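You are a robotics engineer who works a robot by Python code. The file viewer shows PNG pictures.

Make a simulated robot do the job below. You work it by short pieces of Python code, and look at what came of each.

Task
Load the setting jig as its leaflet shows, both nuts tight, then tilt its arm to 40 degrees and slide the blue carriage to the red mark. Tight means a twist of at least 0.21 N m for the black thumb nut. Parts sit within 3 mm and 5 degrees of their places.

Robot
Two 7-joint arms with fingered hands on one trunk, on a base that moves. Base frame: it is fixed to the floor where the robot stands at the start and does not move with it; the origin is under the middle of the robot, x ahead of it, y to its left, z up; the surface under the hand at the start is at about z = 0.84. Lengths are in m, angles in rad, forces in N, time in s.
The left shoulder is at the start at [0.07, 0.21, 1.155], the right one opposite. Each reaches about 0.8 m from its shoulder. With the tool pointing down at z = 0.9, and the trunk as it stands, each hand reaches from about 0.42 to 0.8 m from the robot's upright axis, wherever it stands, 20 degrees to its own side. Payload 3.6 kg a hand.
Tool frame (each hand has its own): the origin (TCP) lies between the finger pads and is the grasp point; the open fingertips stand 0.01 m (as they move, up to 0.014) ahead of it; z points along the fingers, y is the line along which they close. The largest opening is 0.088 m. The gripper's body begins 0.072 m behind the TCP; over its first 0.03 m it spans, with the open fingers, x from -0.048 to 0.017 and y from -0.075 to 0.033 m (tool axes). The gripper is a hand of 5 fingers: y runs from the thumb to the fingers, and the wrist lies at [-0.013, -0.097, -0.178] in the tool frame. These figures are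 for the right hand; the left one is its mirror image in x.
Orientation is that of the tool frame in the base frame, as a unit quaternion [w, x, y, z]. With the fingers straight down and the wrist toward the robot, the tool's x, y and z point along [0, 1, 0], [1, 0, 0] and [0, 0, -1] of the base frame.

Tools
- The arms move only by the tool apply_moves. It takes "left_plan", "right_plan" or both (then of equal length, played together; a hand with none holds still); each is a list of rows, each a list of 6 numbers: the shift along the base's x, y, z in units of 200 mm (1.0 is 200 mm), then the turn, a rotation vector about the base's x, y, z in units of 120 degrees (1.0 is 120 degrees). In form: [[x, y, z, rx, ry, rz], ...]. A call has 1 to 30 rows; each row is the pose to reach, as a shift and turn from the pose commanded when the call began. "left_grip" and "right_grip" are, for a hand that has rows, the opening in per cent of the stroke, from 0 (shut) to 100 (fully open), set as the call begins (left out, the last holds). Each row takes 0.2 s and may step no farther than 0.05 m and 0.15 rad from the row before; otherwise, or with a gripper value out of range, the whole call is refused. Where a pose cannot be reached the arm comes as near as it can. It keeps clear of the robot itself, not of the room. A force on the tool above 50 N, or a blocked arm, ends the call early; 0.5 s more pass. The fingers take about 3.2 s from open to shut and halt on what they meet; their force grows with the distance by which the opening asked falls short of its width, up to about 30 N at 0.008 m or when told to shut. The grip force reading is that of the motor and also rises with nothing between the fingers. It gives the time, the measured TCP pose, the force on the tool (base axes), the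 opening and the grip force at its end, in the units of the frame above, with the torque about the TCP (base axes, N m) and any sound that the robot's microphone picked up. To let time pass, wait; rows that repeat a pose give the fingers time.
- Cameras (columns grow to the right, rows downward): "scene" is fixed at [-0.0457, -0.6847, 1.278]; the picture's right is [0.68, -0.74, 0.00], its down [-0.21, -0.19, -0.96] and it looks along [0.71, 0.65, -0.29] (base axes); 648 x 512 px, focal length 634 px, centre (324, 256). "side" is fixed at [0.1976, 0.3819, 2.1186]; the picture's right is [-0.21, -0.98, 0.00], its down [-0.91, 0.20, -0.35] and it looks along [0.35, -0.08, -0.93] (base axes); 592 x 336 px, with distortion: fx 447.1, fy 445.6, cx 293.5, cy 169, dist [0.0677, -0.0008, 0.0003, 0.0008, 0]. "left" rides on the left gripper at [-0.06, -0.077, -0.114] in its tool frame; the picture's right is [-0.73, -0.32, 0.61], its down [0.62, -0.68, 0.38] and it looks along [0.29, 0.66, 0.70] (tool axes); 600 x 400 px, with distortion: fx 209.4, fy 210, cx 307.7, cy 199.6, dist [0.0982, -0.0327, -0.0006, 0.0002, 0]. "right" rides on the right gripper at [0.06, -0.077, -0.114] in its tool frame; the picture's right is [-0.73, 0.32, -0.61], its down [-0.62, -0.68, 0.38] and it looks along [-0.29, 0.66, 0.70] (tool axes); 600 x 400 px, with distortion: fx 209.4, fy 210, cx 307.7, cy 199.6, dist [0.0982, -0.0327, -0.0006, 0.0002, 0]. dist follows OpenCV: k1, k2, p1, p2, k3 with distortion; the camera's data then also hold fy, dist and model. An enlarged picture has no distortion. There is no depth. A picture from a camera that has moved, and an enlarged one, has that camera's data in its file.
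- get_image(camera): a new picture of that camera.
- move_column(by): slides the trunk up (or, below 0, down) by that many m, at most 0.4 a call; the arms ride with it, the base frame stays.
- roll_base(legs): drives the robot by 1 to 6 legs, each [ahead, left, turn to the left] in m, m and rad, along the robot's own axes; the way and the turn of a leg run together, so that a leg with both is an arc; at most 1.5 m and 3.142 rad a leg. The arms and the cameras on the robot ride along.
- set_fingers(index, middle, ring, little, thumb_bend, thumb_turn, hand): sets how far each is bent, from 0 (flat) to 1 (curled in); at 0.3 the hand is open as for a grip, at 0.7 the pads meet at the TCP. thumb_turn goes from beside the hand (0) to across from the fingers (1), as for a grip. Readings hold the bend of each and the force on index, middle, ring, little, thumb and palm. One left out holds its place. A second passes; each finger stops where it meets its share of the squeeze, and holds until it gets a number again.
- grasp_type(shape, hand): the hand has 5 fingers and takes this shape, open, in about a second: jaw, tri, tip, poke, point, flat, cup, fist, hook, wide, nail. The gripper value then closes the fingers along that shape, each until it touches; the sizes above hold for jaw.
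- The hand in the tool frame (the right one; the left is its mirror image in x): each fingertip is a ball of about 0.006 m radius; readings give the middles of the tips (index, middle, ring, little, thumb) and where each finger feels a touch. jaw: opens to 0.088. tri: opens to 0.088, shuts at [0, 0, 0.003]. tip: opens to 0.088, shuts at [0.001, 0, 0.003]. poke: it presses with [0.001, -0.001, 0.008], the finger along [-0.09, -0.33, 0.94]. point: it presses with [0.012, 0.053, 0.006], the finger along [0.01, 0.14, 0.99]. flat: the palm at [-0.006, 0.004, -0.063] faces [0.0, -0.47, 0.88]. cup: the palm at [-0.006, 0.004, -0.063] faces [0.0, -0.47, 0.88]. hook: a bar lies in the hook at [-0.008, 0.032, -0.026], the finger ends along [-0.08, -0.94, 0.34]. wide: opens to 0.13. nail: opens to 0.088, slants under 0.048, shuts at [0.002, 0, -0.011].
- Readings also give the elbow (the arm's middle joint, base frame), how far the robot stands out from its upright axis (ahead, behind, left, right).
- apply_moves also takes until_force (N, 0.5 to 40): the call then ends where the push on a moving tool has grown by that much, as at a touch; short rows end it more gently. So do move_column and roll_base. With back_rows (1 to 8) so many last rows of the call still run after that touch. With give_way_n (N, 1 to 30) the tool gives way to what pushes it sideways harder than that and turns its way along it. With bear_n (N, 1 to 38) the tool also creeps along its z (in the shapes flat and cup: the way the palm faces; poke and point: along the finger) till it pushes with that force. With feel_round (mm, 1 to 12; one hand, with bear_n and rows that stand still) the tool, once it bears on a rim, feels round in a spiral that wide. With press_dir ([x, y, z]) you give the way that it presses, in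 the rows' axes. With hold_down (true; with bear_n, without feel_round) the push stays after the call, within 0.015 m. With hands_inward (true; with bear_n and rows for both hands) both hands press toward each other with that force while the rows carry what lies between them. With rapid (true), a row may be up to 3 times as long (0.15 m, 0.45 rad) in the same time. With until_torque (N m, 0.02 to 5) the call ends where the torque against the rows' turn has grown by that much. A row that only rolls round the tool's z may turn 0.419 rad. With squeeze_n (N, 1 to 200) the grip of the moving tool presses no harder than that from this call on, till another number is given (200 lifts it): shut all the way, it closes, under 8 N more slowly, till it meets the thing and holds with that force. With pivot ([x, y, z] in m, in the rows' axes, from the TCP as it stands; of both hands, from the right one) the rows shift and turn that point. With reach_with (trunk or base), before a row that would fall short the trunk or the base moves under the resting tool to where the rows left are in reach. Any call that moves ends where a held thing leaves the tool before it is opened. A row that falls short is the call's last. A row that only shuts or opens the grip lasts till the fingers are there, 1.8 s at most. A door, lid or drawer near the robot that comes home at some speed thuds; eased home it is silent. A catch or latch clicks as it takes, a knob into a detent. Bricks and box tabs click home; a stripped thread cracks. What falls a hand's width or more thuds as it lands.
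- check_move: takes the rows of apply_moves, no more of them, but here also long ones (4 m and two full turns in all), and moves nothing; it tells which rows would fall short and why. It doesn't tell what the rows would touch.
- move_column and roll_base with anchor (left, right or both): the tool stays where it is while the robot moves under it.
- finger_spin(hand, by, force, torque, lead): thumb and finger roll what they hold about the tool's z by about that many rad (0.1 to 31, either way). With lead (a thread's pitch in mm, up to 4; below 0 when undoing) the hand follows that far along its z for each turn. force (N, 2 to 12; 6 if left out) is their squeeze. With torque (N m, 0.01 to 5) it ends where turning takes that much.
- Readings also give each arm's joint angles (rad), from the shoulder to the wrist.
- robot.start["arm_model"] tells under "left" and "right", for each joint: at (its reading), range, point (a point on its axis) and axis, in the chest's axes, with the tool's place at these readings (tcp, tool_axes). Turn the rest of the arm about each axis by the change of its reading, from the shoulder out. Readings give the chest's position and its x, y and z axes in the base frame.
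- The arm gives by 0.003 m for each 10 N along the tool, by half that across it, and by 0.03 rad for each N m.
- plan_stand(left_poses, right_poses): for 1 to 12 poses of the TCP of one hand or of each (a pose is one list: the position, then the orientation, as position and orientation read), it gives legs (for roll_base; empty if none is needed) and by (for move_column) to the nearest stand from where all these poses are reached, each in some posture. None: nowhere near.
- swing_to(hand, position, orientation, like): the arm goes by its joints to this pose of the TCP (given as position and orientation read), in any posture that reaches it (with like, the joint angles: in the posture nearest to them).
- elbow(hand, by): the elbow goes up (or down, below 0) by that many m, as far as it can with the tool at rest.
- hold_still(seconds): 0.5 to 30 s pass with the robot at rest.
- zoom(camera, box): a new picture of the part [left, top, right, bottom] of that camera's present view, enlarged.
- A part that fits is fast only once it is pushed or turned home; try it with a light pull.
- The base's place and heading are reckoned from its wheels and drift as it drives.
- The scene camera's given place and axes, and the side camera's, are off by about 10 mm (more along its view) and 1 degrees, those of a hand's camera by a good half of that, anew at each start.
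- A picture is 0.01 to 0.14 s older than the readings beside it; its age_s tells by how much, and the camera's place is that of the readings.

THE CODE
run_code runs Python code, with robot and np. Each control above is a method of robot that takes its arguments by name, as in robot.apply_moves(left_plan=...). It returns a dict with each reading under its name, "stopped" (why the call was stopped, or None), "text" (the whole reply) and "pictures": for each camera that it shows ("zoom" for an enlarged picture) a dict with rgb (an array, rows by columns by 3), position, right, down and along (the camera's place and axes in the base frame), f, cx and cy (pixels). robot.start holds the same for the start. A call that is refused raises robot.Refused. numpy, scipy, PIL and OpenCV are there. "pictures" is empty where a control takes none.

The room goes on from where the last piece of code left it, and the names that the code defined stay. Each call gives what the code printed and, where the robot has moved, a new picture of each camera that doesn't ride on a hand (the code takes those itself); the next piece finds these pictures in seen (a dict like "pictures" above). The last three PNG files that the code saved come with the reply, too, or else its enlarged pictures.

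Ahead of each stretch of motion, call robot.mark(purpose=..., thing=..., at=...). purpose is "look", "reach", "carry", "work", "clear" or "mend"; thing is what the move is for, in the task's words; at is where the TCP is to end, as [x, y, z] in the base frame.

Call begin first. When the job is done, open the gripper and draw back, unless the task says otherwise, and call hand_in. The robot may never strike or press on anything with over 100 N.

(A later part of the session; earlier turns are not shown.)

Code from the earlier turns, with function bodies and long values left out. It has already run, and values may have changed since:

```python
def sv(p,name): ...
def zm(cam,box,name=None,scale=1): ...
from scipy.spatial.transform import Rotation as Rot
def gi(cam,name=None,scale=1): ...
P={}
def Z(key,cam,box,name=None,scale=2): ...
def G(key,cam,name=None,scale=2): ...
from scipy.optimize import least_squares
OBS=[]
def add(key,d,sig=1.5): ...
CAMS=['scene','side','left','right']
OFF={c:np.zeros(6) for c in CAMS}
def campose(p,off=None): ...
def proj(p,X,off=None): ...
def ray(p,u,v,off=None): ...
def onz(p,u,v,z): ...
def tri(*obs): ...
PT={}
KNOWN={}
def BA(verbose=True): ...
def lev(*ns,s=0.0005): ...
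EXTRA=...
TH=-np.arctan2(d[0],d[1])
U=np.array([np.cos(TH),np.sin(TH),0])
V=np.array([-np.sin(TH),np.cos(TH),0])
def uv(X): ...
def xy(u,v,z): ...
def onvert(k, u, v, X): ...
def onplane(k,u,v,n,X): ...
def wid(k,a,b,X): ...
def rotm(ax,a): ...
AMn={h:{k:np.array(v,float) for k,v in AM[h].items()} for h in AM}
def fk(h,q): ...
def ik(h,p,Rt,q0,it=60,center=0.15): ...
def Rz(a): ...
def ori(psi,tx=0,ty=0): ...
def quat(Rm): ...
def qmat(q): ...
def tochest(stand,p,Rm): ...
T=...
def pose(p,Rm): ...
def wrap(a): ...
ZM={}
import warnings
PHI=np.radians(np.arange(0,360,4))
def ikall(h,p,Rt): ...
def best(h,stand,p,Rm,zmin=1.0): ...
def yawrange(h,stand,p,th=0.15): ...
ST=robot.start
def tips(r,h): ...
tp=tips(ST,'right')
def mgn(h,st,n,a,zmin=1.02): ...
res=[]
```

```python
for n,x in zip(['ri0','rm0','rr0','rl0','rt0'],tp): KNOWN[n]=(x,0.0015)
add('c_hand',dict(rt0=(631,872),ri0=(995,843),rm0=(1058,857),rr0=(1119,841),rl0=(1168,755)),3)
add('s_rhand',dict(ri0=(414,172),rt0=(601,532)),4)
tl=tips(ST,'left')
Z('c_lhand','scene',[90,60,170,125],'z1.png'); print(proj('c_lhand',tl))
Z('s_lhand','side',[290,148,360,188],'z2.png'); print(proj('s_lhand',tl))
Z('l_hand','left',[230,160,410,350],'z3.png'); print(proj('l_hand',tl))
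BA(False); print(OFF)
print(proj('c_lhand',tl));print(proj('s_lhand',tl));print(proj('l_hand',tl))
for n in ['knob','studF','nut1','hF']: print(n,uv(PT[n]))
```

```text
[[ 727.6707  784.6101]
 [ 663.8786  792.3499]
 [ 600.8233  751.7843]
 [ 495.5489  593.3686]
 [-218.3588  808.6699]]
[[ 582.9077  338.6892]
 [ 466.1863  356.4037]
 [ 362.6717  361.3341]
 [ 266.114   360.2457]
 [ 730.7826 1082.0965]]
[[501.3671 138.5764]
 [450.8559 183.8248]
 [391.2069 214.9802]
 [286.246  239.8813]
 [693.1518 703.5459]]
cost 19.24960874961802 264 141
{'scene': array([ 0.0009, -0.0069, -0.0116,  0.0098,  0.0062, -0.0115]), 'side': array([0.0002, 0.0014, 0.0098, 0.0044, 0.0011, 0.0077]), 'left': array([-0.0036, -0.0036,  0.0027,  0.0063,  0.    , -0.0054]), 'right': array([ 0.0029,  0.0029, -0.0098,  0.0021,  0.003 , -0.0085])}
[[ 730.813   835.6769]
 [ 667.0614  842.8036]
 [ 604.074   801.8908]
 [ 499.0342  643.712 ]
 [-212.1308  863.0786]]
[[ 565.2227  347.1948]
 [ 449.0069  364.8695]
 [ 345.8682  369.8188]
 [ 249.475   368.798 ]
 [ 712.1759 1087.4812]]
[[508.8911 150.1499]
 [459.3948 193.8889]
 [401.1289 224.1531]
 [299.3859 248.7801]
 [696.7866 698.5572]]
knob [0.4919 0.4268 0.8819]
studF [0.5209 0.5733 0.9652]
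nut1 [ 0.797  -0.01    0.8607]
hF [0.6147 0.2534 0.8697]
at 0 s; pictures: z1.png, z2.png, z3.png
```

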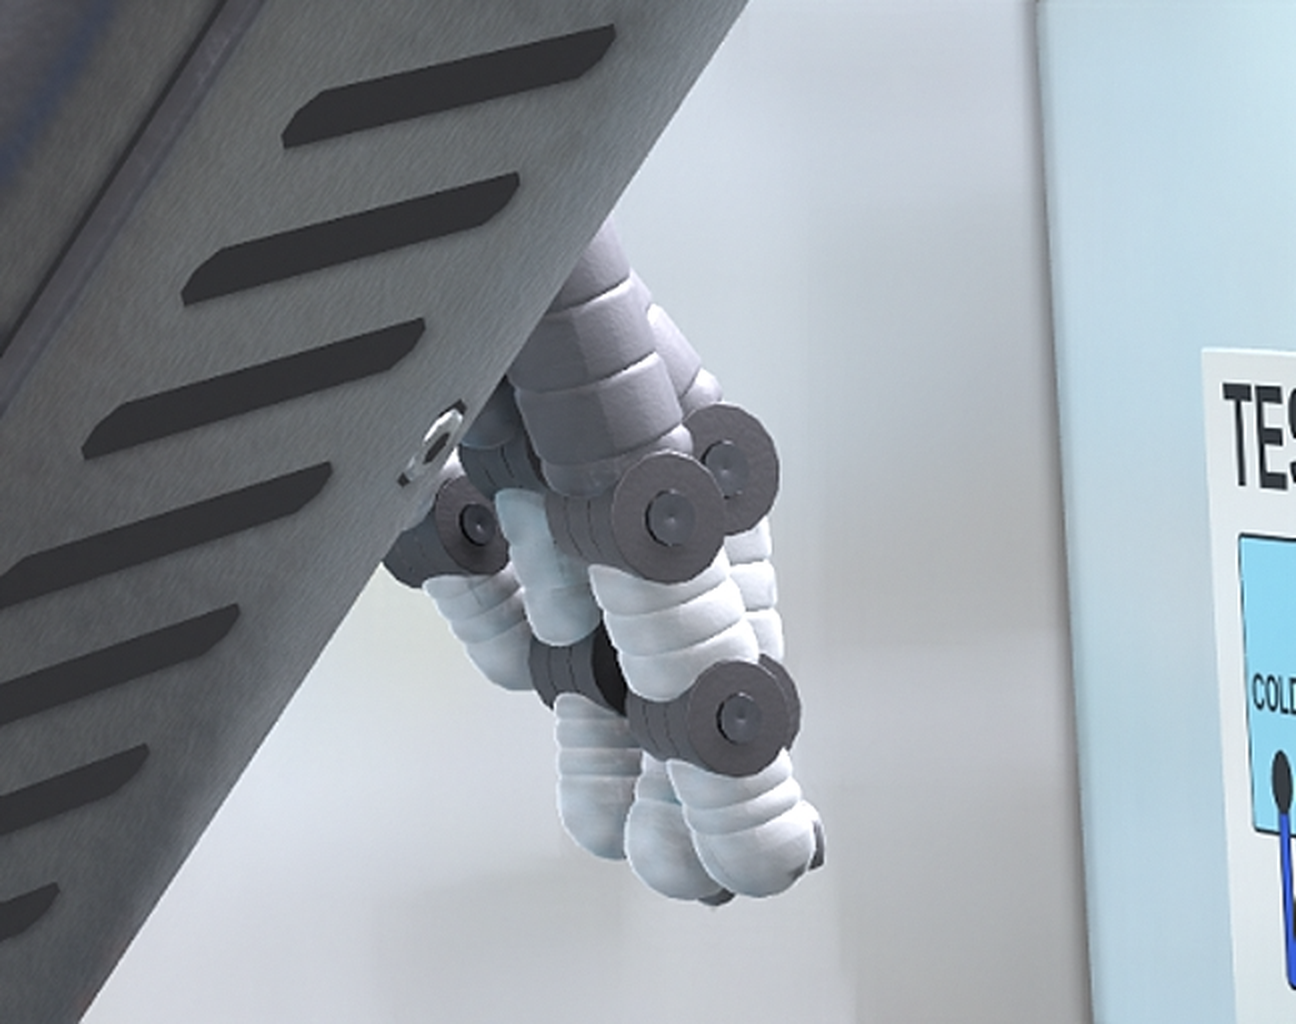

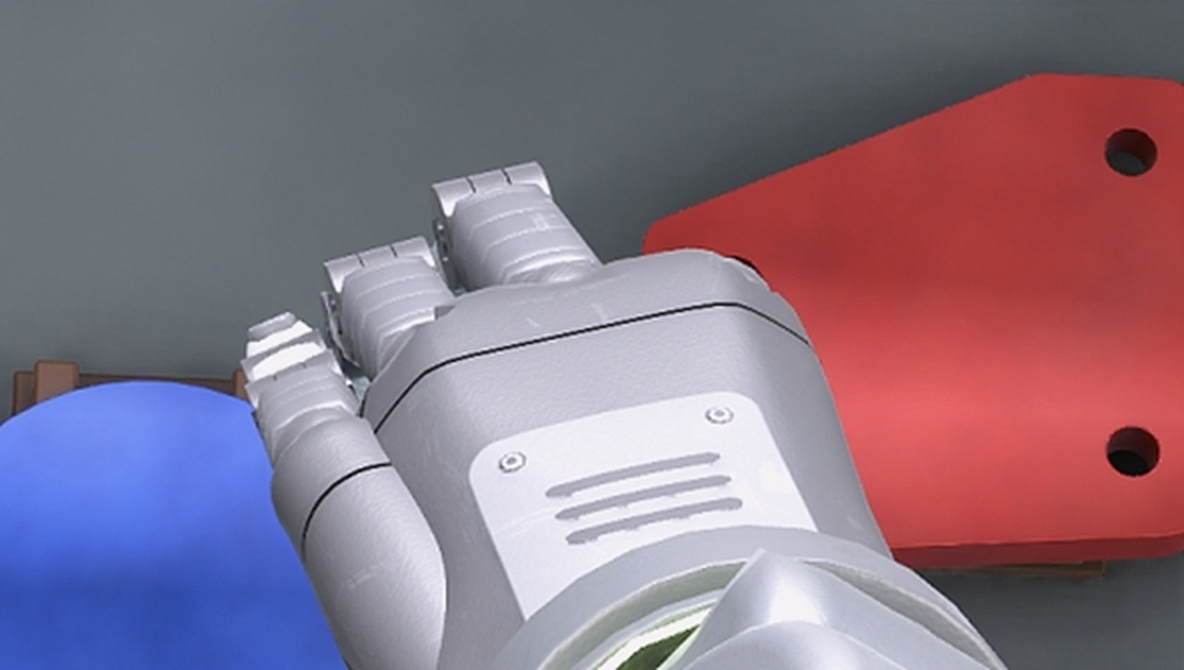

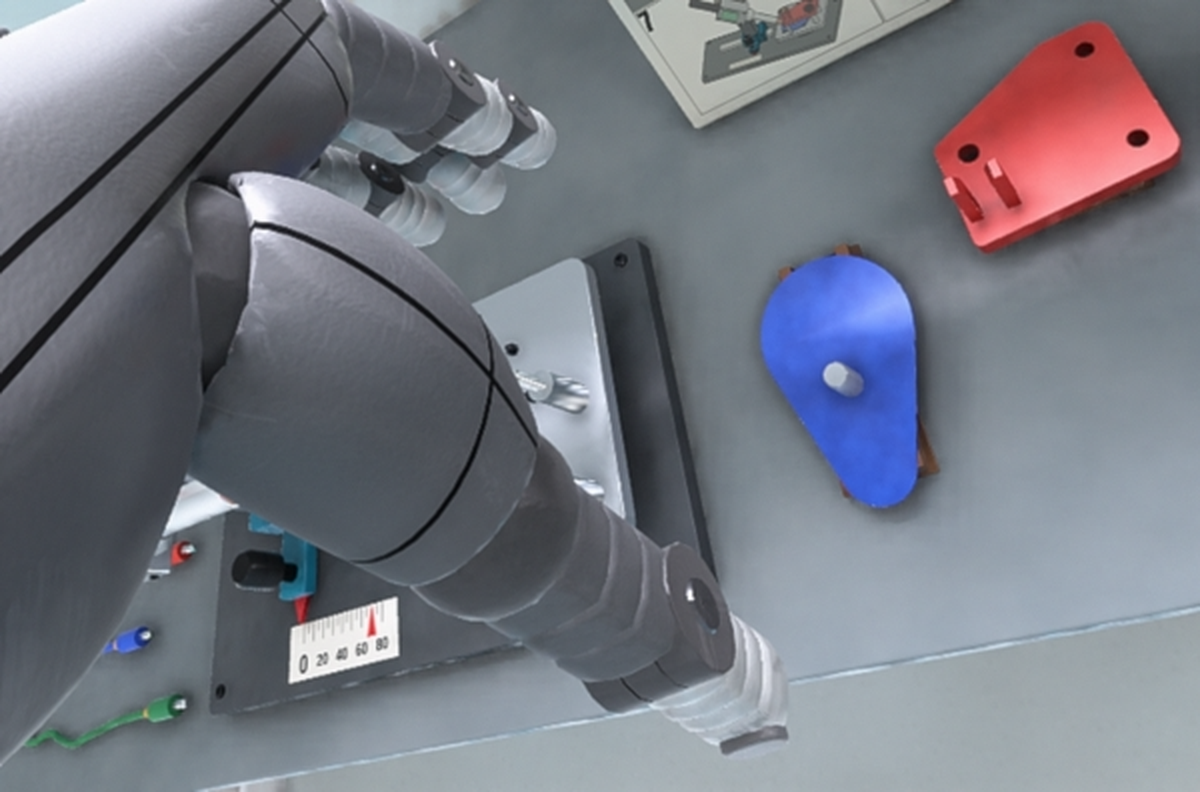

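```python
for n,x in zip(['li0','lm0','lr0','ll0','lt0'],tl): KNOWN[n]=(x,0.0015)
add('c_lhand',dict(li0=(752,838),lm0=(683,841),lr0=(613,804)),5)
add('l_hand',dict(li0=(524,140),lm0=(474,183),lr0=(412,215),lt0=(733,700)),5)
BA(False); print(OFF)
for n in ['knob','studF','nut1','hF']: print(n,uv(PT[n]))
for st in [(0.09,0.22,20,1.154),(0.07,0.25,20,1.154),(0.07,0.25,20,1.23),(0.07,0.25,25,1.154)]:
    print(st)
    for n,a in [('blue',-135),('blue',-120),('blue',-105),('blue',-90),('blue',-60),('blue',-30),('blue',0),('blue',30),('blue',60),('blueJ',-30),('blueJ',0),('blueJ',30),('blueJ',45),('blueJ',60),('blueJ',75)]:
        q,m,el=best('left',st,T[n]+[0,0,.005],ori(a),0.95); q2,m2,el2=best('left',st,T[n]*[1,1,0]+[0,0,1.0],ori(a),0.95); print('  ',n,a,np.round(q,2) if q is not None else None,round(m,2),el,round(m2,2))
```

```text
cost 21.21424326910369 290 153
{'scene': array([ 0.0005, -0.006 , -0.0154,  0.0099,  0.0064, -0.0112]), 'side': array([-0.0023,  0.0018,  0.0032,  0.0048,  0.    ,  0.0082]), 'left': array([-0.0065, -0.0023,  0.0031,  0.0059,  0.0005, -0.0048]), 'right': array([ 0.0026,  0.0022, -0.0106,  0.0022,  0.0029, -0.008 ])}
knob [0.4921 0.4307 0.8798]
studF [0.5213 0.5781 0.9637]
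nut1 [ 0.799  -0.0089  0.8583]
hF [0.6157 0.2562 0.8674]
(0.09, 0.22, 20, 1.154)
   blue -135 [ 1.82  0.24 -2.35  1.37 -0.44  1.22  1.  ] 0.19 [0.3667 0.2608 0.0551] 0.04
   blue -120 [ 1.76  0.38 -2.2   1.46 -0.57  1.12  1.29] 0.3 [0.3594 0.3023 0.037 ] 0.18
   blue -105 [ 1.71  0.5  -2.11  1.56 -0.69  0.98  1.57] 0.44 [0.3483 0.3351 0.024 ] 0.32
   blue -90 [ 1.64  0.62 -1.99  1.68  2.25 -0.85 -1.23] 0.56 [0.3341 0.3648 0.0063] 0.44
   blue -60 [ 1.39  0.78 -1.68  1.9   1.58 -0.77 -0.36] 0.61 [ 0.3017  0.4052 -0.0454] 0.55
   blue -30 [ 1.19  0.81 -1.48  2.09  0.96 -0.95  0.5 ] 0.43 [ 0.2855  0.4113 -0.0835] 0.37
   blue 0 [ 1.62  0.65 -2.    2.17  0.68 -1.07  1.49] 0.34 [0.3278 0.3752 0.0011] 0.28
   blue 30 [ 1.94  0.28 -2.32  2.13  0.89 -1.18  2.26] 0.24 [0.3555 0.2751 0.0892] 0.3
   blue 60 [ 2.04  0.02 -2.4   1.98  1.33 -1.2   2.63] 0.17 [0.3516 0.1959 0.1192] 0.22
   blueJ -30 [ 1.61  1.03 -1.81  1.59  1.87 -0.76 -0.46] 0.65 [0.2507 0.458  0.0006] 0.56
   blueJ 0 [ 1.68  1.05 -1.9   1.79  1.24 -0.75  0.56] 0.66 [0.2441 0.4625 0.0099] 0.54
   blueJ 30 [ 1.87  0.92 -2.15  1.87  0.96 -0.97  1.4 ] 0.42 [0.2693 0.4388 0.0449] 0.37
   blueJ 45 [ 1.95  0.8  -2.26  1.86  1.   -1.08  1.71] 0.3 [0.2884 0.4143 0.0674] 0.27
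   blueJ 60 [ 2.    0.67 -2.35  1.81  1.11 -1.18  1.97] 0.21 [0.3067 0.3842 0.0868] 0.18
   blueJ 75 [ 2.03  0.54 -2.43  1.73  1.29 -1.23  2.17] 0.13 [0.3222 0.3507 0.1022] 0.12
(0.07, 0.25, 20, 1.154)
   blue -135 [ 1.8   0.13 -2.35  1.25 -0.38  1.24  1.  ] 0.17 [0.3715 0.2275 0.049 ] 0.02
   blue -120 [ 1.74  0.27 -2.21  1.36 -0.52  1.12  1.29] 0.3 [0.3682 0.2689 0.0349] 0.18
   blue -105 [ 1.71  0.39 -2.11  1.48 -0.64  0.96  1.57] 0.45 [0.3606 0.3026 0.0248] 0.33
   blue -90 [ 1.65  0.5  -2.01  1.6   2.29 -0.82 -1.22] 0.56 [0.3499 0.3334 0.0094] 0.47
   blue -60 [ 1.44  0.67 -1.73  1.84  1.58 -0.74 -0.29] 0.67 [ 0.3242  0.3762 -0.0393] 0.62
   blue -30 [ 1.34  0.69 -1.65  2.02  0.95 -0.9   0.63] 0.49 [ 0.3162  0.3818 -0.0605] 0.44
   blue 0 [ 1.75  0.47 -2.13  2.09  0.73 -1.    1.65] 0.42 [0.3512 0.325  0.0371] 0.36
   blue 30 [ 1.93  0.17 -2.29  2.04 -2.17  1.16 -0.88] 0.26 [0.3609 0.2388 0.0906] 0.32
   blue 60 [ 2.03 -0.08 -2.38  1.87  1.42 -1.19  2.59] 0.19 [0.3496 0.1637 0.1158] 0.24
   blueJ -30 [ 1.64  0.94 -1.86  1.59  1.83 -0.72 -0.36] 0.69 [0.2707 0.4417 0.0066] 0.56
   blueJ 0 [ 1.7   0.95 -1.93  1.78  1.2  -0.75  0.67] 0.63 [0.2677 0.4439 0.0166] 0.55
   blueJ 30 [ 1.86  0.81 -2.14  1.84  0.97 -0.99  1.47] 0.42 [0.2927 0.4145 0.0508] 0.36
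   blueJ 45 [ 1.93  0.69 -2.25  1.82  1.03 -1.1   1.77] 0.31 [0.3094 0.3872 0.0721] 0.26
   blueJ 60 [ 1.98  0.56 -2.33  1.76 -1.98  1.19 -1.13] 0.23 [0.3245 0.3549 0.0899] 0.18
   blueJ 75 [ 2.01  0.43 -2.41  1.67  1.35 -1.24  2.19] 0.15 [0.3365 0.3203 0.1031] 0.11
(0.07, 0.25, 20, 1.23)
   blue -135 [ 1.61  0.08 -2.37  1.11 -0.44  1.2   0.94] 0.2 [ 0.3757  0.2142 -0.0085] 0.13
   blue -120 [ 1.57  0.22 -2.22  1.23 -0.57  1.07  1.22] 0.35 [ 0.372   0.2548 -0.0192] 0.26
   blue -105 [ 1.49  0.36 -2.05  1.35  2.37 -0.94 -1.61] 0.47 [ 0.3618  0.2941 -0.037 ] 0.4
   blue -90 [ 1.43  0.47 -1.94  1.48  2.16 -0.8  -1.27] 0.61 [ 0.349   0.3246 -0.0516] 0.54
   blue -60 [ 1.27  0.62 -1.74  1.72  1.49 -0.65 -0.36] 0.76 [ 0.3205  0.3645 -0.0845] 0.63
   blue -30 [ 1.16  0.65 -1.67  1.9   0.78 -0.79  0.62] 0.62 [ 0.3073  0.3722 -0.1058] 0.45
   blue 0 [ 1.49  0.46 -2.1   1.97  0.52 -1.    1.64] 0.41 [ 0.3518  0.3236 -0.0363] 0.37
   blue 30 [ 1.72  0.13 -2.35  1.91  0.79 -1.17  2.32] 0.22 [0.3743 0.2296 0.0241] 0.28
   blue 60 [ 1.77 -0.08 -2.4   1.75  1.23 -1.24  2.65] 0.16 [0.3699 0.1649 0.0402] 0.23
   blueJ -30 [ 1.37  0.91 -1.71  1.5   1.72 -0.66 -0.41] 0.76 [ 0.2741  0.4343 -0.0453] 0.68
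   blueJ 0 [ 1.41  0.93 -1.79  1.7   1.01 -0.7   0.7 ] 0.72 [ 0.2714  0.438  -0.0382] 0.63
   blueJ 30 [ 1.59  0.8  -2.03  1.76  0.77 -0.97  1.52] 0.44 [ 0.3006  0.4116 -0.0086] 0.42
   blueJ 45 [ 1.73  0.66 -2.24  1.74  0.86 -1.05  1.87] 0.33 [0.3242 0.3792 0.0233] 0.31
   blueJ 60 [ 1.79  0.53 -2.33  1.68  1.01 -1.14  2.1 ] 0.24 [0.3411 0.3469 0.0391] 0.22
   blueJ 75 [ 1.79  0.44 -2.35  1.59  1.18 -1.24  2.26] 0.18 [0.3522 0.3211 0.0411] 0.15
(0.07, 0.25, 25, 1.154)
   blue -135 [ 1.81 -0.06 -2.45  1.12 -0.23  1.29  0.9 ] 0.12 [0.3696 0.1733 0.0504] -1
   blue -120 [ 1.75  0.11 -2.25  1.24 -0.42  1.16  1.21] 0.26 [0.3735 0.2211 0.0365] 0.12
   blue -105 [ 1.69  0.25 -2.1   1.37 -0.6   1.01  1.53] 0.4 [0.3708 0.2617 0.0212] 0.3
   blue -90 [ 1.64  0.36 -2.01  1.5  -0.8   0.86  1.87] 0.56 [0.3641 0.2938 0.0088] 0.46
   blue -60 [ 1.52  0.52 -1.84  1.75  1.7  -0.68 -0.36] 0.73 [ 0.3473  0.3378 -0.0208] 0.64
   blue -30 [ 1.45  0.56 -1.77  1.94  1.   -0.81  0.64] 0.57 [ 0.3411  0.3468 -0.0385] 0.52
   blue 0 [ 1.76  0.35 -2.12  2.02  0.77 -0.94  1.62] 0.44 [0.3623 0.2903 0.0416] 0.44
   blue 30 [ 1.94  0.06 -2.28  1.96  1.   -1.11  2.22] 0.29 [0.3618 0.2059 0.0922] 0.35
   blue 60 [ 2.03 -0.18 -2.36  1.79  1.45 -1.16  2.53] 0.21 [0.344  0.1336 0.1134] 0.27
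   blueJ -30 [ 1.64  0.79 -1.87  1.49  1.89 -0.72 -0.41] 0.69 [0.3033 0.4085 0.0084] 0.59
   blueJ 0 [ 1.63  0.82 -1.84  1.69  1.22 -0.78  0.62] 0.63 [0.2978 0.4149 0.0059] 0.58
   blueJ 30 [ 1.84  0.67 -2.12  1.76  1.01 -0.96  1.45] 0.44 [0.3193 0.38   0.0528] 0.39
   blueJ 45 [ 1.9   0.55 -2.22  1.73  1.07 -1.07  1.74] 0.35 [0.3319 0.3511 0.0726] 0.29
   blueJ 60 [ 1.95  0.43 -2.3   1.67 -1.94  1.16 -1.17] 0.26 [0.3426 0.3178 0.0884] 0.22
   blueJ 75 [ 1.98  0.31 -2.38  1.57  1.38 -1.22  2.14] 0.19 [0.3504 0.2826 0.0991] 0.15
at 0 s; pictures: none, as the robot has not moved
```

```python
LAST={}; CMD={}
def show(r,h=None):
    LAST.update(r)
    print('t',r.get('time'),'stopped:',r['stopped'])
    for hh in ([h] if h else ['left','right']):
        if hh+'_position' not in r: continue
        Rm=qmat(r[hh+'_orientation']); psi=np.degrees(np.arctan2(Rm[:,1]@V,Rm[:,1]@U))
        print(hh,'uvz',uv(np.array(r[hh+'_position'])),'psi %.1f'%psi,'z',uv(Rm[:,2]),'F',uv(np.array(r[hh+'_contact_force'])).round(1),'T',uv(np.array(r[hh+'_wrist_torque'])).round(2),'gap',r[hh+'_finger_gap'],'gf',r[hh+'_finger_force'],r.get(hh+'_finger forces'))
        print('  q',r.get(hh+'_joint angles'))
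    known=set(ST.keys())
    for l in r['text'].split('\n'):
        if l.split(':')[0] not in known: print('  |',l)
def sync(r,hs=('left','right')):
    for h in hs:
        if h+'_position' in r: CMD[h]=(np.array(r[h+'_position']),qmat(r[h+'_orientation']))
robot.mark(purpose='reach',thing='blue plate',at=[float(a) for a in xy(.492,.431,.87)])
r=robot.roll_base(legs=[[0.141,0.221,0.083]]); show(r); sync(r); print(r['robot x, y, heading'],r['chest position'])
```

```text
t 2.3 stopped: None
left uvz [0.4239 0.6551 1.2225] psi 20.2 z [-0.0036 -0.0026 -1.    ] F [-0.1  0.6  0.2] T [-0.04  0.02 -0.01] gap 0.0877 gf 0.1 [0.0, 0.0, 0.0, 0.0, 0.0, 0.0]
  q [-0.176, 2.307, 0.63, 1.908, 1.951, -1.126, 0.754]
right uvz [0.5828 0.2524 1.2242] psi 20.2 z [-0.0036 -0.0026 -1.    ] F [-0.2  0.1 -1. ] T [ 0.03  0.02 -0.01] gap 0.0877 gf 0.0 [0.0, 0.1, 0.0, 0.1, 0.1, 0.0]
  q [-0.271, 2.473, 0.738, 1.888, 1.976, -1.086, 0.904]
[0.1317, 0.2309, 0.086] [0.1359, 0.2307, 1.1539]
at 2 s; pictures: scene, side
```

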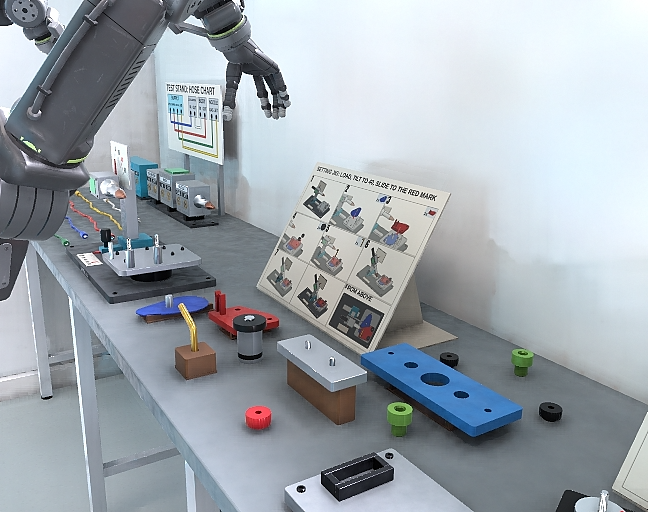

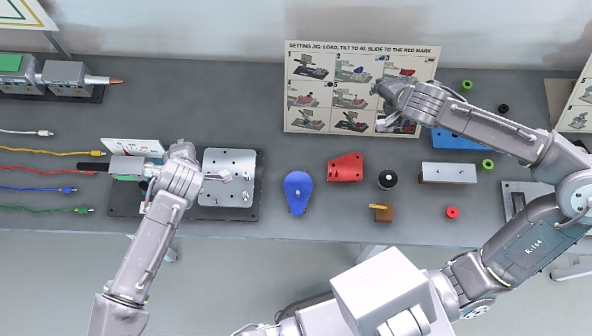

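```python
for p in P.values(): p['stand']=0
STAND=1
_Z=Z
def Z(key,cam,box,name=None,scale=2):
    p=zm(cam,box,name,scale); p=dict(p); p['cam']=cam; p['scale']=scale; p['stand']=STAND; P[key]=p; return p
def G(key,cam,name=None,scale=2):
    p=dict(gi(cam,name,scale)); p['cam']=cam; p['scale']=scale; p['stand']=STAND; P[key]=p; return p
def ZA(key,cam,X,rad,name=None,scale=2):
    g=G('_tmp',cam,None,1); c=campose(g)[0]; X=np.asarray(X,float)
    d=(X-c)/np.linalg.norm(X-c); e=np.cross(g['right'],d); e/=np.linalg.norm(e)
    q=proj(g,X); hh=max(abs(proj(g,X+rad*e)[1]-proj(g,X-rad*e)[1])/2,8); H,W=g['rgb'].shape[:2]; hw=hh*W/H
    box=[max(0,q[0]-hw),max(0,q[1]-hh),min(W,q[0]+hw),min(H,q[1]+hh)]
    return Z(key,cam,[int(round(b)) for b in box],name,scale)
def pred(key,names=None):
    p=P[key]; H,W=p['rgb'].shape[:2]; c,Rm=campose(p); o={}
    for n in (names or PT):
        q=proj(p,PT[n])
        if (PT[n]-c)@Rm[:,2]>0 and 0<q[0]<W*p['scale'] and 0<q[1]<H*p['scale']: o[n]=(int(round(q[0])),int(round(q[1])))
    print(key,o)
ZA('l1_tab','left',xy(.52,.62,.9),.11,'z1.png'); pred('l1_tab')
ZA('l1_blue','left',xy(.53,.38,.87),.1,'z2.png'); pred('l1_blue')
ZA('r1_parts','right',xy(.53,.3,.87),.15,'z3.png'); pred('r1_parts')
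```

```text
l1_tab {'J_fr': (754, 83), 'J_nr': (1064, 736), 'p_lf': (369, 299), 'p_lm': (359, 410), 'p_ln': (441, 626), 'p_rf': (556, 241), 'p_top': (431, 182), 'post': (525, 664), 'sc_fr': (224, 739), 'studF': (748, 271), 'studN': (848, 502), 'tipcu': (225, 437)}
l1_blue {'J_fr': (43, 380), 'hT': (1083, 141), 'knob': (789, 578), 'studF': (37, 545), 'studN': (126, 750)}
r1_parts {'cyl': (814, 597), 'hF': (836, 332), 'hN': (726, 412), 'hT': (699, 253), 'knob': (307, 176), 'leafR': (1122, 500)}
at 2 s; pictures: z1.png, z2.png, z3.png
```

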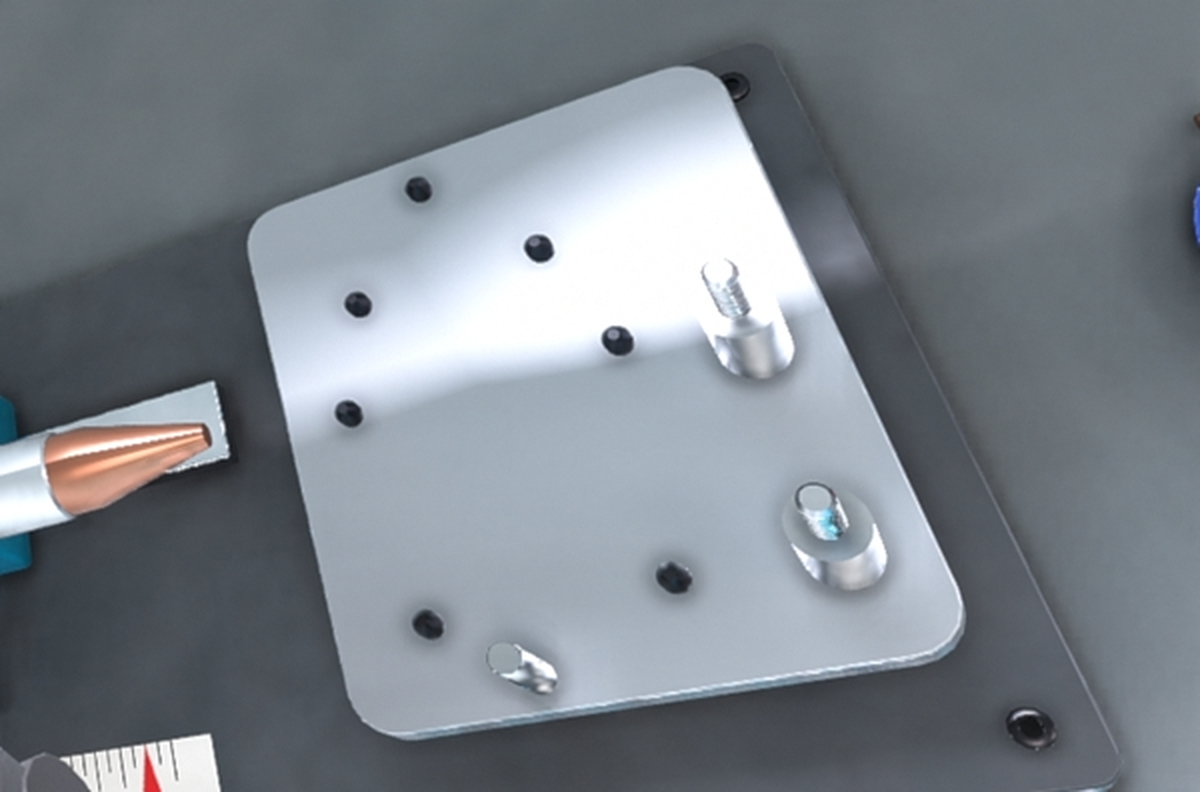

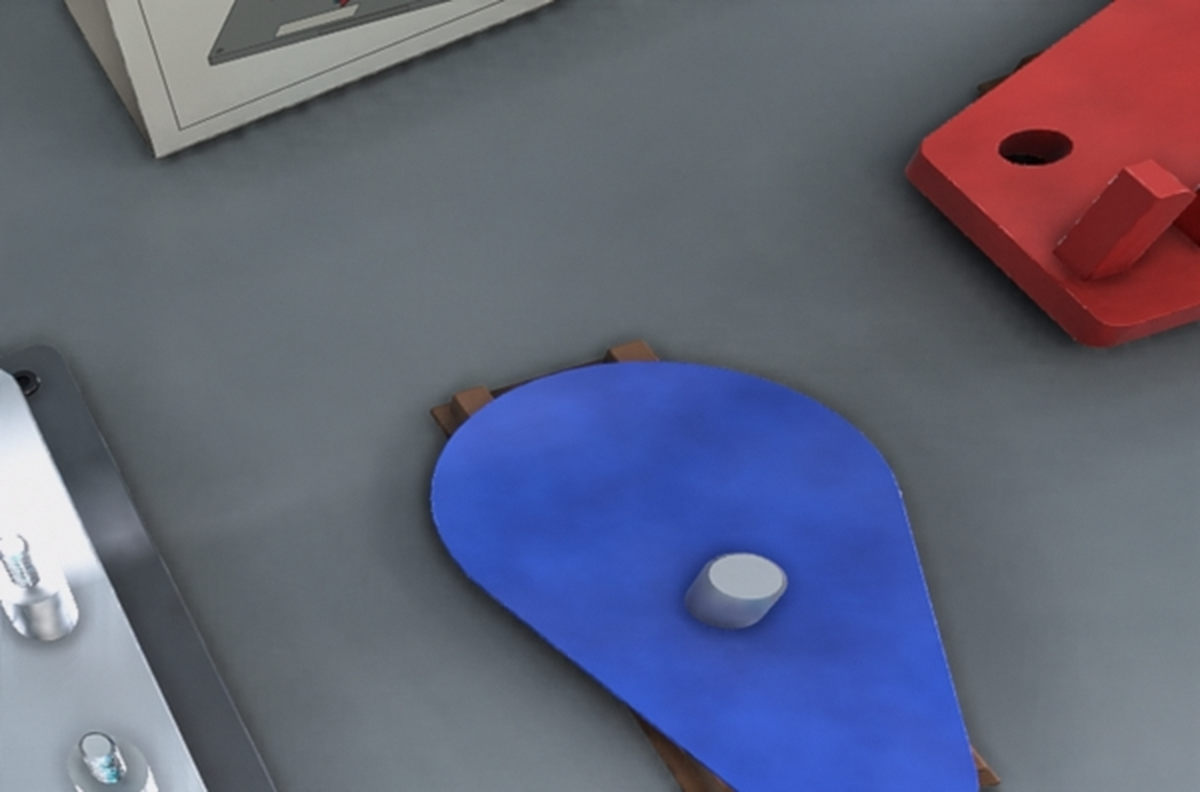

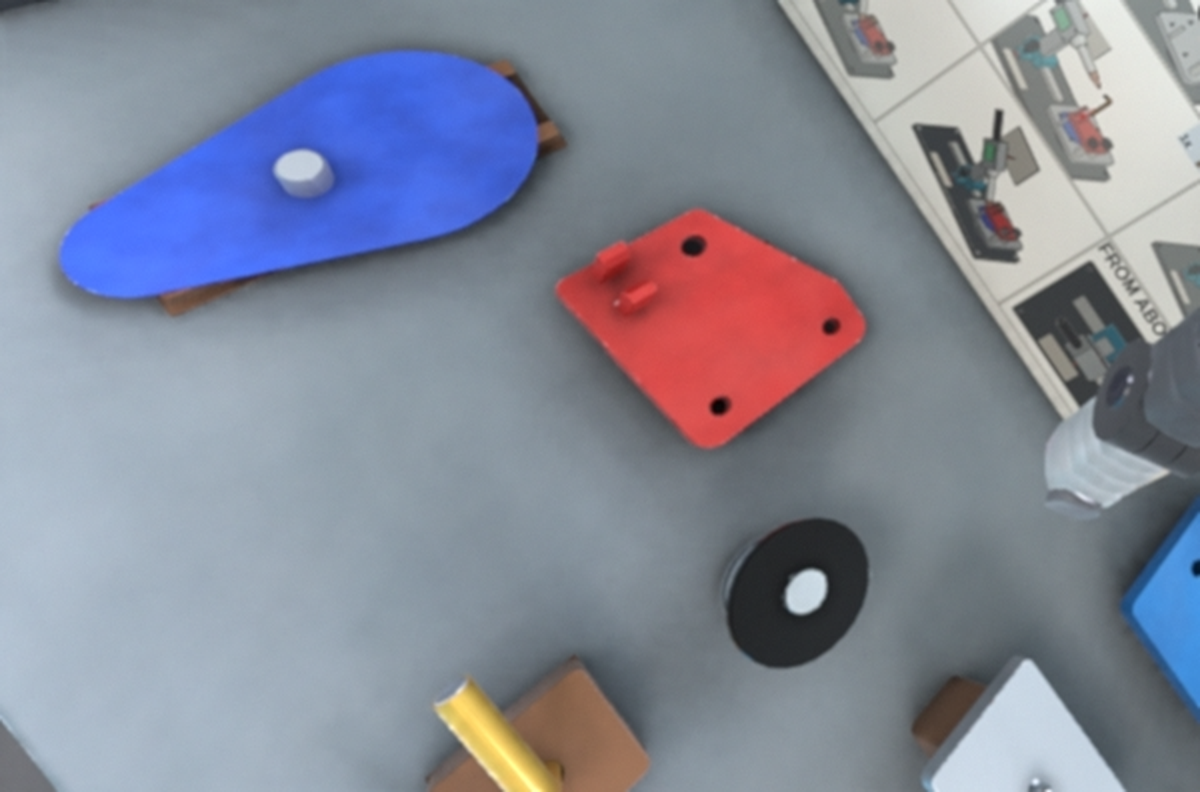

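```python
add('l1_tab',dict(J_fr=(733,85),J_nr=(1031,727),studF=(719,272),studN=(815,498),post=(504,659),p_top=(414,186),p_rf=(535,243),p_lf=(353,301),p_lm=(343,410),p_ln=(422,621),p_rm=(614,336),p_rn=(671,573),tipcu=(207,435)))
add('s_tab',dict(p_rm=(639,263),p_rn=(602,439)))
add('l1_blue',dict(knob=(746,576),hT=(1036,147),leafL=(158,158)))
add('r1_parts',dict(knob=(299,166),hT=(693,246),hF=(831,326),hN=(720,406),cyl=(806,592)))
add('l_hand',dict(leafL=(697,128)))
OBS[:]=[o for o in OBS if not(o[1]=='cknob' and o[0]=='s_jig')]
TS={0:np.zeros(3),1:np.zeros(3),2:np.zeros(3),3:np.zeros(3)}
CEN=np.array([0.6,0.3,0])
def tst(k,X,ts=None):
    t=(ts or TS)[k]; return Rz(t[2])@(np.asarray(X)-CEN)+CEN+[t[0],t[1],0]
def campose(p,off=None):
    if off is None: off=OFF[p['cam']]
    if '_R' not in p:
        Rm=np.array([p['right'],p['down'],p['along']]).T
        A,_,Vt=np.linalg.svd(Rm); p['_R']=A@Vt
    Rm=p['_R']; k=0 if p['cam'] in('scene','side') else p['stand']
    return tst(k,np.array(p['position'])+Rm@off[:3]), Rz(TS[k][2])@Rm@Rot.from_rotvec(off[3:]).as_matrix()
KNOWN={n:(v[0],v[1],0) for n,v in KNOWN.items()}
def BA(verbose=True):
    names=sorted({o[1] for o in OBS})
    names=[n for n in names if n in KNOWN or len({tuple(np.round(P[o[0]]['position'],2)) for o in OBS if o[1]==n})>1]
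    obs=[o for o in OBS if o[1] in names]
    X0=[tst(KNOWN[n][2],KNOWN[n][0]) if n in KNOWN else tri(*[(o[0],o[2],o[3]) for o in obs if o[1]==n]) for n in names]
    ks=list(range(STAND)); n0=24+3*len(ks); TS[STAND]=np.zeros(3)
    x0=np.concatenate([OFF[c] for c in CAMS]+[TS[k] for k in ks]+X0)
    keys=sorted({o[0] for o in obs})
    grp={k:[o for o in obs if o[0]==k] for k in keys}
    grp={k:([names.index(o[1]) for o in g],np.array([[o[2],o[3]] for o in g]),np.array([[o[4]] for o in g])) for k,g in grp.items()}
    def res(x):
        for i,c in enumerate(CAMS): OFF[c]=x[6*i:6*i+6].copy()
        for i,k in enumerate(ks): TS[k]=x[24+3*i:27+3*i].copy()
        X=x[n0:].reshape(-1,3); r=[]
        for k in keys:
            ii,q,s=grp[k]; r.append(((proj(P[k],X[ii])-q)/s).ravel())
        for c in CAMS:
            s=1 if c in('scene','side') else 0.55
            r.append(OFF[c]/(s*np.array([.007,.007,.012,.012,.012,.012])))
        for k in ks: r.append(TS[k]/0.02)
        for n,(v,s,k) in KNOWN.items():
            if n in names: r.append((X[names.index(n)]-tst(k,v))/s)
        D=dict(zip(names,X))
        for f in EXTRA: r.append(np.atleast_1d(f(D)))
        return np.concatenate(r)
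    s=least_squares(res,x0,loss='soft_l1',f_scale=2,x_scale=0.01,max_nfev=25)
    x=s.x; res(x)
    sd=np.sqrt(np.diag(np.linalg.inv(s.jac.T@s.jac)))
    for i,n in enumerate(names): PT[n]=x[n0+3*i:n0+3+3*i]
    for i,c in enumerate(CAMS): print(c,OFF[c],sd[6*i:6*i+3])
    print('TS',[TS[k] for k in ks],'cost',round(s.cost,1),len(s.fun),len(x))
    print([(o[0],o[1],np.round(proj(o[0],PT[o[1]])-o[2:4]).tolist()) for o in obs if np.abs(proj(o[0],PT[o[1]])-o[2:4]).max()>2.2*o[4]])
    if isinstance(verbose,(list,tuple)):
        for n in verbose: i=names.index(n); print(n,uv(PT[n]),sd[n0+3*i:n0+3+3*i])
def setTH():
    global TH,U,V
    d=PT['J_nl']-PT['J_nr']; TH=-np.arctan2(d[0],d[1]); print('TH',np.degrees(TH))
    U=np.array([np.cos(TH),np.sin(TH),0]); V=np.array([-np.sin(TH),np.cos(TH),0])
BA(); setTH()
for n in ['knob','studF','studN','nut1','hF','p_top']: print(n,uv(PT[n]))
from scipy.spatial.transform import Slerp
def torows(h,poses):
    p0,R0=CMD[h]
    return [[float(a) for a in np.r_[(p-p0)/0.2,Rot.from_matrix(Rm@R0.T).as_rotvec()/np.radians(120)]] for p,Rm in poses]
def ease(t): return t*t*(3-2*t)
def path(h,ways,n=None,step=0.035,rot=0.125,smooth=0.12):
    # ways: list of (p,R); rounded polyline, eased at both ends
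    W=[CMD[h]]+list(ways)
    L=[max(np.linalg.norm(b[0]-a[0])/step,Rot.from_matrix(b[1]@a[1].T).magnitude()/rot,1e-3) for a,b in zip(W,W[1:])]
    s=np.r_[0,np.cumsum(L)]; tot=s[-1]
    if n is None: n=int(min(30,np.ceil(tot)+2))
    w=np.ones(n)
    if n>=6: w[[0,-1]]=0.4; w[[1,-2]]=0.75
    t=np.cumsum(w)/w.sum()*tot
    sl=Slerp(s,Rot.from_matrix([a[1] for a in W])); Pp=np.array([a[0] for a in W]); out=[]
    for tt in t:
        tt=min(tt,tot); hw=min(smooth*tot,1.0,tt,tot-tt); ts=np.clip(tt+np.linspace(-hw,hw,7),0,tot)
        out.append((np.array([np.interp(ts,s,Pp[:,i]).mean() for i in range(3)]),sl(ts).mean().as_matrix()))
    return out
def chk(h,poses): print(robot.check_move(**{h+'_plan':torows(h,poses)})['text'])
def go(h,poses,grip=None,**kw):
    a={h+'_plan':torows(h,poses)}
    if grip is not None: a[h+'_grip']=float(grip)
    r=robot.apply_moves(**a,**kw); show(r,h)
    if r['stopped'] or 'bear_n' in kw or 'give_way_n' in kw: sync(r,[h])
    else:
        CMD[h]=poses[-1]; print('  err mm',(uv(np.array(r[h+'_position'])-poses[-1][0])*1000).round(1))
    return r
k=uv(PT['knob'])
pl=path('left',[(xy(k[0],k[1]+0.02,1.02),ori(-90)),(xy(k[0],k[1],0.915),ori(-120))]); print(len(pl)); chk('left',pl)
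```

```text
scene [ 0.0024 -0.0079 -0.0112  0.0089  0.0041 -0.0122] [0.0023 0.0016 0.0032]
side [-0.0009  0.0013  0.0053  0.0038  0.0004  0.0065] [0.0032 0.0028 0.0028]
left [-0.007  -0.0025  0.0015  0.0055  0.0032 -0.0054] [0.0009 0.0009 0.001 ]
right [ 0.0041  0.0017 -0.0091  0.0015 -0.0003 -0.0098] [0.0013 0.0018 0.0011]
TS [array([ 0.0033,  0.0055, -0.0022])] cost 45.7 339 162
[]
TH -15.287496243978962
knob [0.4928 0.4354 0.8809]
studF [0.5219 0.5825 0.9642]
studN [0.4645 0.5826 0.9643]
nut1 [ 0.7971 -0.0037  0.8612]
hF [0.6156 0.2608 0.8691]
p_top [0.6006 0.654  0.9106]
22
left hand would fall short: row 17, 18, 19, 20, 21, 22 (row 17: joint 1, 2 at its end (1 is at the shoulder); short by 0.009 m and 0.052 rad; another posture of the arm reaches the last pose; with reach_with the robot looks for a place from which the rows are in reach)
left fingertips at the last pose, as now bent (base frame): [[0.55, 0.258, 0.915], [0.56, 0.247, 0.914], [0.569, 0.237, 0.917], [0.58, 0.229, 0.933], [0.624, 0.324, 0.916]]
at 2 s; pictures: scene, side
```

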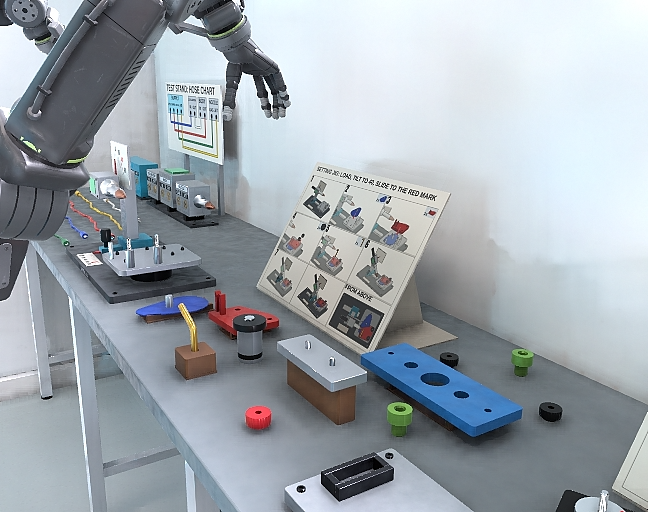

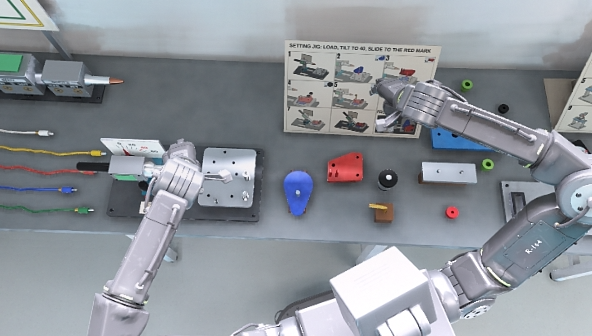

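```python
def chest(): return np.array(LAST['chest position']),np.array(LAST['chest axes']).T
def ikw(h,p,Rm,f=None):
    c,Rc=chest(); Q,mg,el=ikall(h,Rc.T@(p-c),Rc.T@Rm); el=el@Rc.T+c
    k=(Q[:,5]<0)&(el[:,2]>1.03)
    if f is not None: k&=f(Q)
    if not k.any(): return None,-1,None
    i=np.argmax(np.where(k,mg,-1)); return Q[i],mg[i],uv(el[i])
def simswing(h,q0,q1,n=11):
    c,Rc=chest()
    for t in np.linspace(0,1,n):
        x,Rm,pts,_=fk(h,np.array(q0)*(1-t)+np.array(q1)*t)
        print(round(t,1),'tcp',uv(Rc@x+c).round(3),'z',uv(Rc@Rm[:,2]).round(2),'wrist',uv(Rc@pts[5]+c).round(3),'elbow',uv(Rc@pts[3]+c).round(3))
print(LAST['chest axes'])
for z,a in [(1.0,-110),(0.95,-120)]:
    q1,m,el=ikw('left',xy(k[0],k[1],z),ori(a)); print(q1,m,el); simswing('left',LAST['left_joint angles'],q1)
```

```text
[[0.9962, 0.087, -0.0028], [-0.087, 0.9962, -0.001], [0.0027, 0.0013, 1.0]]
[ 1.9524  0.3868 -2.0581  1.489   2.6383 -1.1909 -1.5444] 0.22285708815088223 [0.2903 0.661  1.2496]
0.0 tcp [0.421 0.654 1.223] z [ 0. -0. -1.] wrist [0.326 0.633 1.401] elbow [0.044 0.703 1.365]
0.1 tcp [0.376 0.727 1.213] z [ 0.03 -0.11 -0.99] wrist [0.277 0.725 1.389] elbow [-0.008  0.727  1.322]
0.2 tcp [0.347 0.767 1.176] z [ 0.06 -0.25 -0.97] wrist [0.24  0.796 1.346] elbow [-0.037  0.749  1.266]
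0.3 tcp [0.345 0.773 1.128] z [ 0.08 -0.39 -0.92] wrist [0.234 0.841 1.283] elbow [-0.038  0.766  1.206]
0.4 tcp [0.367 0.746 1.083] z [ 0.06 -0.5  -0.86] wrist [0.262 0.853 1.22 ] elbow [-0.013  0.778  1.153]
0.5 tcp [0.405 0.694 1.053] z [ 0.02 -0.56 -0.83] wrist [0.318 0.834 1.171] elbow [0.035 0.784 1.116]
0.6 tcp [0.442 0.624 1.037] z [-0.04 -0.56 -0.83] wrist [0.386 0.787 1.145] elbow [0.096 0.781 1.102]
0.7 tcp [0.468 0.55  1.03 ] z [-0.09 -0.5  -0.86] wrist [0.448 0.719 1.14 ] elbow [0.161 0.767 1.112]
0.8 tcp [0.481 0.485 1.022] z [-0.11 -0.38 -0.92] wrist [0.495 0.643 1.149] elbow [0.219 0.743 1.144]
0.9 tcp [0.486 0.445 1.011] z [-0.08 -0.21 -0.98] wrist [0.523 0.574 1.163] elbow [0.264 0.707 1.193]
1.0 tcp [0.493 0.437 1.001] z [ 0.  0. -1.] wrist [0.538 0.523 1.179] elbow [0.29  0.661 1.25 ]
[ 1.8665  0.3118 -2.1132  1.4114  2.6308 -1.2285 -1.749 ] 0.18518096043484356 [0.3101 0.6453 1.2257]
0.0 tcp [0.421 0.654 1.223] z [ 0. -0. -1.] wrist [0.326 0.633 1.401] elbow [0.044 0.703 1.365]
0.1 tcp [0.376 0.732 1.208] z [ 0.02 -0.12 -0.99] wrist [0.278 0.73  1.385] elbow [-0.007  0.729  1.32 ]
0.2 tcp [0.346 0.774 1.164] z [ 0.03 -0.26 -0.97] wrist [0.243 0.805 1.336] elbow [-0.035  0.751  1.261]
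0.3 tcp [0.343 0.779 1.108] z [ 0.04 -0.39 -0.92] wrist [0.238 0.85  1.266] elbow [-0.035  0.768  1.199]
0.4 tcp [0.367 0.749 1.056] z [ 0.02 -0.49 -0.87] wrist [0.269 0.861 1.195] elbow [-0.007  0.779  1.143]
0.5 tcp [0.405 0.692 1.018] z [-0.02 -0.55 -0.84] wrist [0.328 0.837 1.138] elbow [0.042 0.782 1.104]
0.6 tcp [0.442 0.619 0.997] z [-0.08 -0.54 -0.83] wrist [0.398 0.784 1.107] elbow [0.106 0.777 1.088]
0.7 tcp [0.468 0.542 0.985] z [-0.12 -0.48 -0.87] wrist [0.461 0.711 1.097] elbow [0.173 0.76  1.096]
0.8 tcp [0.48  0.478 0.974] z [-0.13 -0.36 -0.92] wrist [0.508 0.633 1.102] elbow [0.234 0.732 1.125]
0.9 tcp [0.485 0.44  0.961] z [-0.09 -0.2  -0.98] wrist [0.536 0.563 1.113] elbow [0.281 0.694 1.172]
1.0 tcp [0.493 0.437 0.951] z [ 0.  0. -1.] wrist [0.552 0.514 1.129] elbow [0.31  0.646 1.227]
at 2 s; pictures: none, as the robot has not moved
```

```python
for z,a in [(1.1,-80),(1.08,-90)]:
    q1,m,el=ikw('left',xy(k[0]-0.01,k[1],z),ori(a)); print(q1,m,el); simswing('left',LAST['left_joint angles'],q1)
for z,a in [(.87,-120),(.92,-120),(.87,-110),(.92,-110),(1.0,-80)]: print(z,a,ikw('left',xy(k[0],k[1],z),ori(a)))
for z,a in [(.915,60),(1.0,60),(.915,70),(1.0,70),(.915,80)]: print(z,a,ikw('left',xy(.532,.654,z),ori(a)))
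```

```text
[ 2.0945  0.5802 -1.8756  1.699   2.4643 -1.0512 -0.848 ] 0.3625050293560963 [0.2364 0.6977 1.2814]
0.0 tcp [0.421 0.654 1.223] z [ 0. -0. -1.] wrist [0.326 0.633 1.401] elbow [0.044 0.703 1.365]
0.1 tcp [0.38  0.718 1.224] z [ 0.06 -0.11 -0.99] wrist [0.274 0.711 1.397] elbow [-0.01   0.723  1.328]
0.2 tcp [0.352 0.755 1.203] z [ 0.13 -0.23 -0.96] wrist [0.235 0.773 1.367] elbow [-0.042  0.742  1.277]
0.3 tcp [0.348 0.763 1.171] z [ 0.17 -0.37 -0.91] wrist [0.222 0.814 1.321] elbow [-0.048  0.759  1.223]
0.4 tcp [0.368 0.744 1.142] z [ 0.18 -0.48 -0.86] wrist [0.241 0.83  1.275] elbow [-0.029  0.773  1.174]
0.5 tcp [0.401 0.701 1.124] z [ 0.14 -0.56 -0.82] wrist [0.285 0.82  1.24 ] elbow [0.012 0.783 1.141]
0.6 tcp [0.436 0.64  1.118] z [ 0.07 -0.58 -0.81] wrist [0.342 0.784 1.226] elbow [0.066 0.786 1.129]
0.7 tcp [0.462 0.572 1.119] z [ 0.   -0.53 -0.85] wrist [0.397 0.729 1.23 ] elbow [0.123 0.78  1.14 ]
0.8 tcp [0.475 0.507 1.118] z [-0.04 -0.41 -0.91] wrist [0.44  0.661 1.246] elbow [0.176 0.764 1.174]
0.9 tcp [0.48  0.458 1.112] z [-0.04 -0.23 -0.97] wrist [0.466 0.592 1.263] elbow [0.215 0.737 1.223]
1.0 tcp [0.483 0.437 1.101] z [ 0.  0. -1.] wrist [0.478 0.534 1.279] elbow [0.236 0.698 1.282]
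[ 2.0839  0.5298 -1.9436  1.6441  2.5663 -1.0977 -1.091 ] 0.29602901109136726 [0.2486 0.688  1.2804]
0.0 tcp [0.421 0.654 1.223] z [ 0. -0. -1.] wrist [0.326 0.633 1.401] elbow [0.044 0.703 1.365]
0.1 tcp [0.378 0.72  1.221] z [ 0.05 -0.11 -0.99] wrist [0.275 0.715 1.395] elbow [-0.01   0.724  1.326]
0.2 tcp [0.35  0.757 1.196] z [ 0.11 -0.24 -0.96] wrist [0.236 0.78  1.362] elbow [-0.041  0.744  1.274]
0.3 tcp [0.347 0.763 1.161] z [ 0.14 -0.38 -0.91] wrist [0.225 0.821 1.312] elbow [-0.046  0.761  1.218]
0.4 tcp [0.367 0.742 1.129] z [ 0.14 -0.49 -0.86] wrist [0.246 0.837 1.262] elbow [-0.024  0.775  1.169]
0.5 tcp [0.401 0.696 1.109] z [ 0.1  -0.56 -0.82] wrist [0.294 0.824 1.224] elbow [0.018 0.783 1.135]
0.6 tcp [0.436 0.633 1.102] z [ 0.04 -0.58 -0.82] wrist [0.355 0.786 1.208] elbow [0.075 0.785 1.124]
0.7 tcp [0.462 0.563 1.101] z [-0.03 -0.52 -0.85] wrist [0.412 0.727 1.211] elbow [0.134 0.778 1.136]
0.8 tcp [0.475 0.499 1.099] z [-0.06 -0.4  -0.91] wrist [0.456 0.657 1.226] elbow [0.188 0.759 1.171]
0.9 tcp [0.479 0.453 1.091] z [-0.06 -0.22 -0.97] wrist [0.483 0.588 1.243] elbow [0.227 0.729 1.222]
1.0 tcp [0.483 0.437 1.081] z [ 0.  0. -1.] wrist [0.495 0.533 1.259] elbow [0.248 0.688 1.281]
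0.87 -120 (array([ 1.6985,  0.2837, -2.1339,  1.3482,  2.5463, -1.1419, -1.8077]), np.float64(0.2717780408211181), array([0.3221, 0.641 , 1.1756]))
0.92 -120 (array([ 1.8056,  0.3039, -2.1221,  1.3968,  2.5974, -1.1918, -1.7689]), np.float64(0.221895421790828), array([0.315 , 0.6447, 1.2077]))
0.87 -110 (array([ 1.6852,  0.354 , -2.0942,  1.427 ,  2.4924, -1.0333, -1.6354]), np.float64(0.36994398378444115), array([0.3106, 0.6586, 1.1721]))
0.92 -110 (array([ 1.7932,  0.3738, -2.0834,  1.4743,  2.5438, -1.0835, -1.5946]), np.float64(0.3185489711667322), array([0.3036, 0.6621, 1.2038]))
1.0 -80 (array([ 1.8871,  0.5779, -1.9086,  1.7343,  2.2966, -0.9011, -0.877 ]), np.float64(0.5125962508458581), array([0.2568, 0.7048, 1.2283]))
0.915 60 (array([ 1.975 ,  0.5534, -2.3257,  1.7541,  1.159 , -1.1897,  2.0086]), np.float64(0.22406789335431188), array([0.2541, 0.7024, 1.2414]))
1.0 60 (array([ 2.2178,  0.5282, -2.3834,  1.7715,  1.3809, -1.1897,  1.8825]), np.float64(0.18224944186972447), array([0.2321, 0.6881, 1.3018]))
0.915 70 (array([ 1.9845,  0.4795, -2.3556,  1.6967,  1.2642, -1.2464,  2.1324]), np.float64(0.16729534691990788), array([0.2687, 0.6865, 1.2471]))
1.0 70 (array([ 2.2178,  0.4555, -2.4076,  1.7141,  1.471 , -1.2534,  2.005 ]), np.float64(0.15807286697519096), array([0.246 , 0.672 , 1.3068]))
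0.915 80 (array([ 1.9898,  0.4073, -2.3874,  1.6267,  1.384 , -1.2929,  2.2386]), np.float64(0.12077092021741631), array([0.2821, 0.6701, 1.2511]))
at 2 s; pictures: none, as the robot has not moved
```

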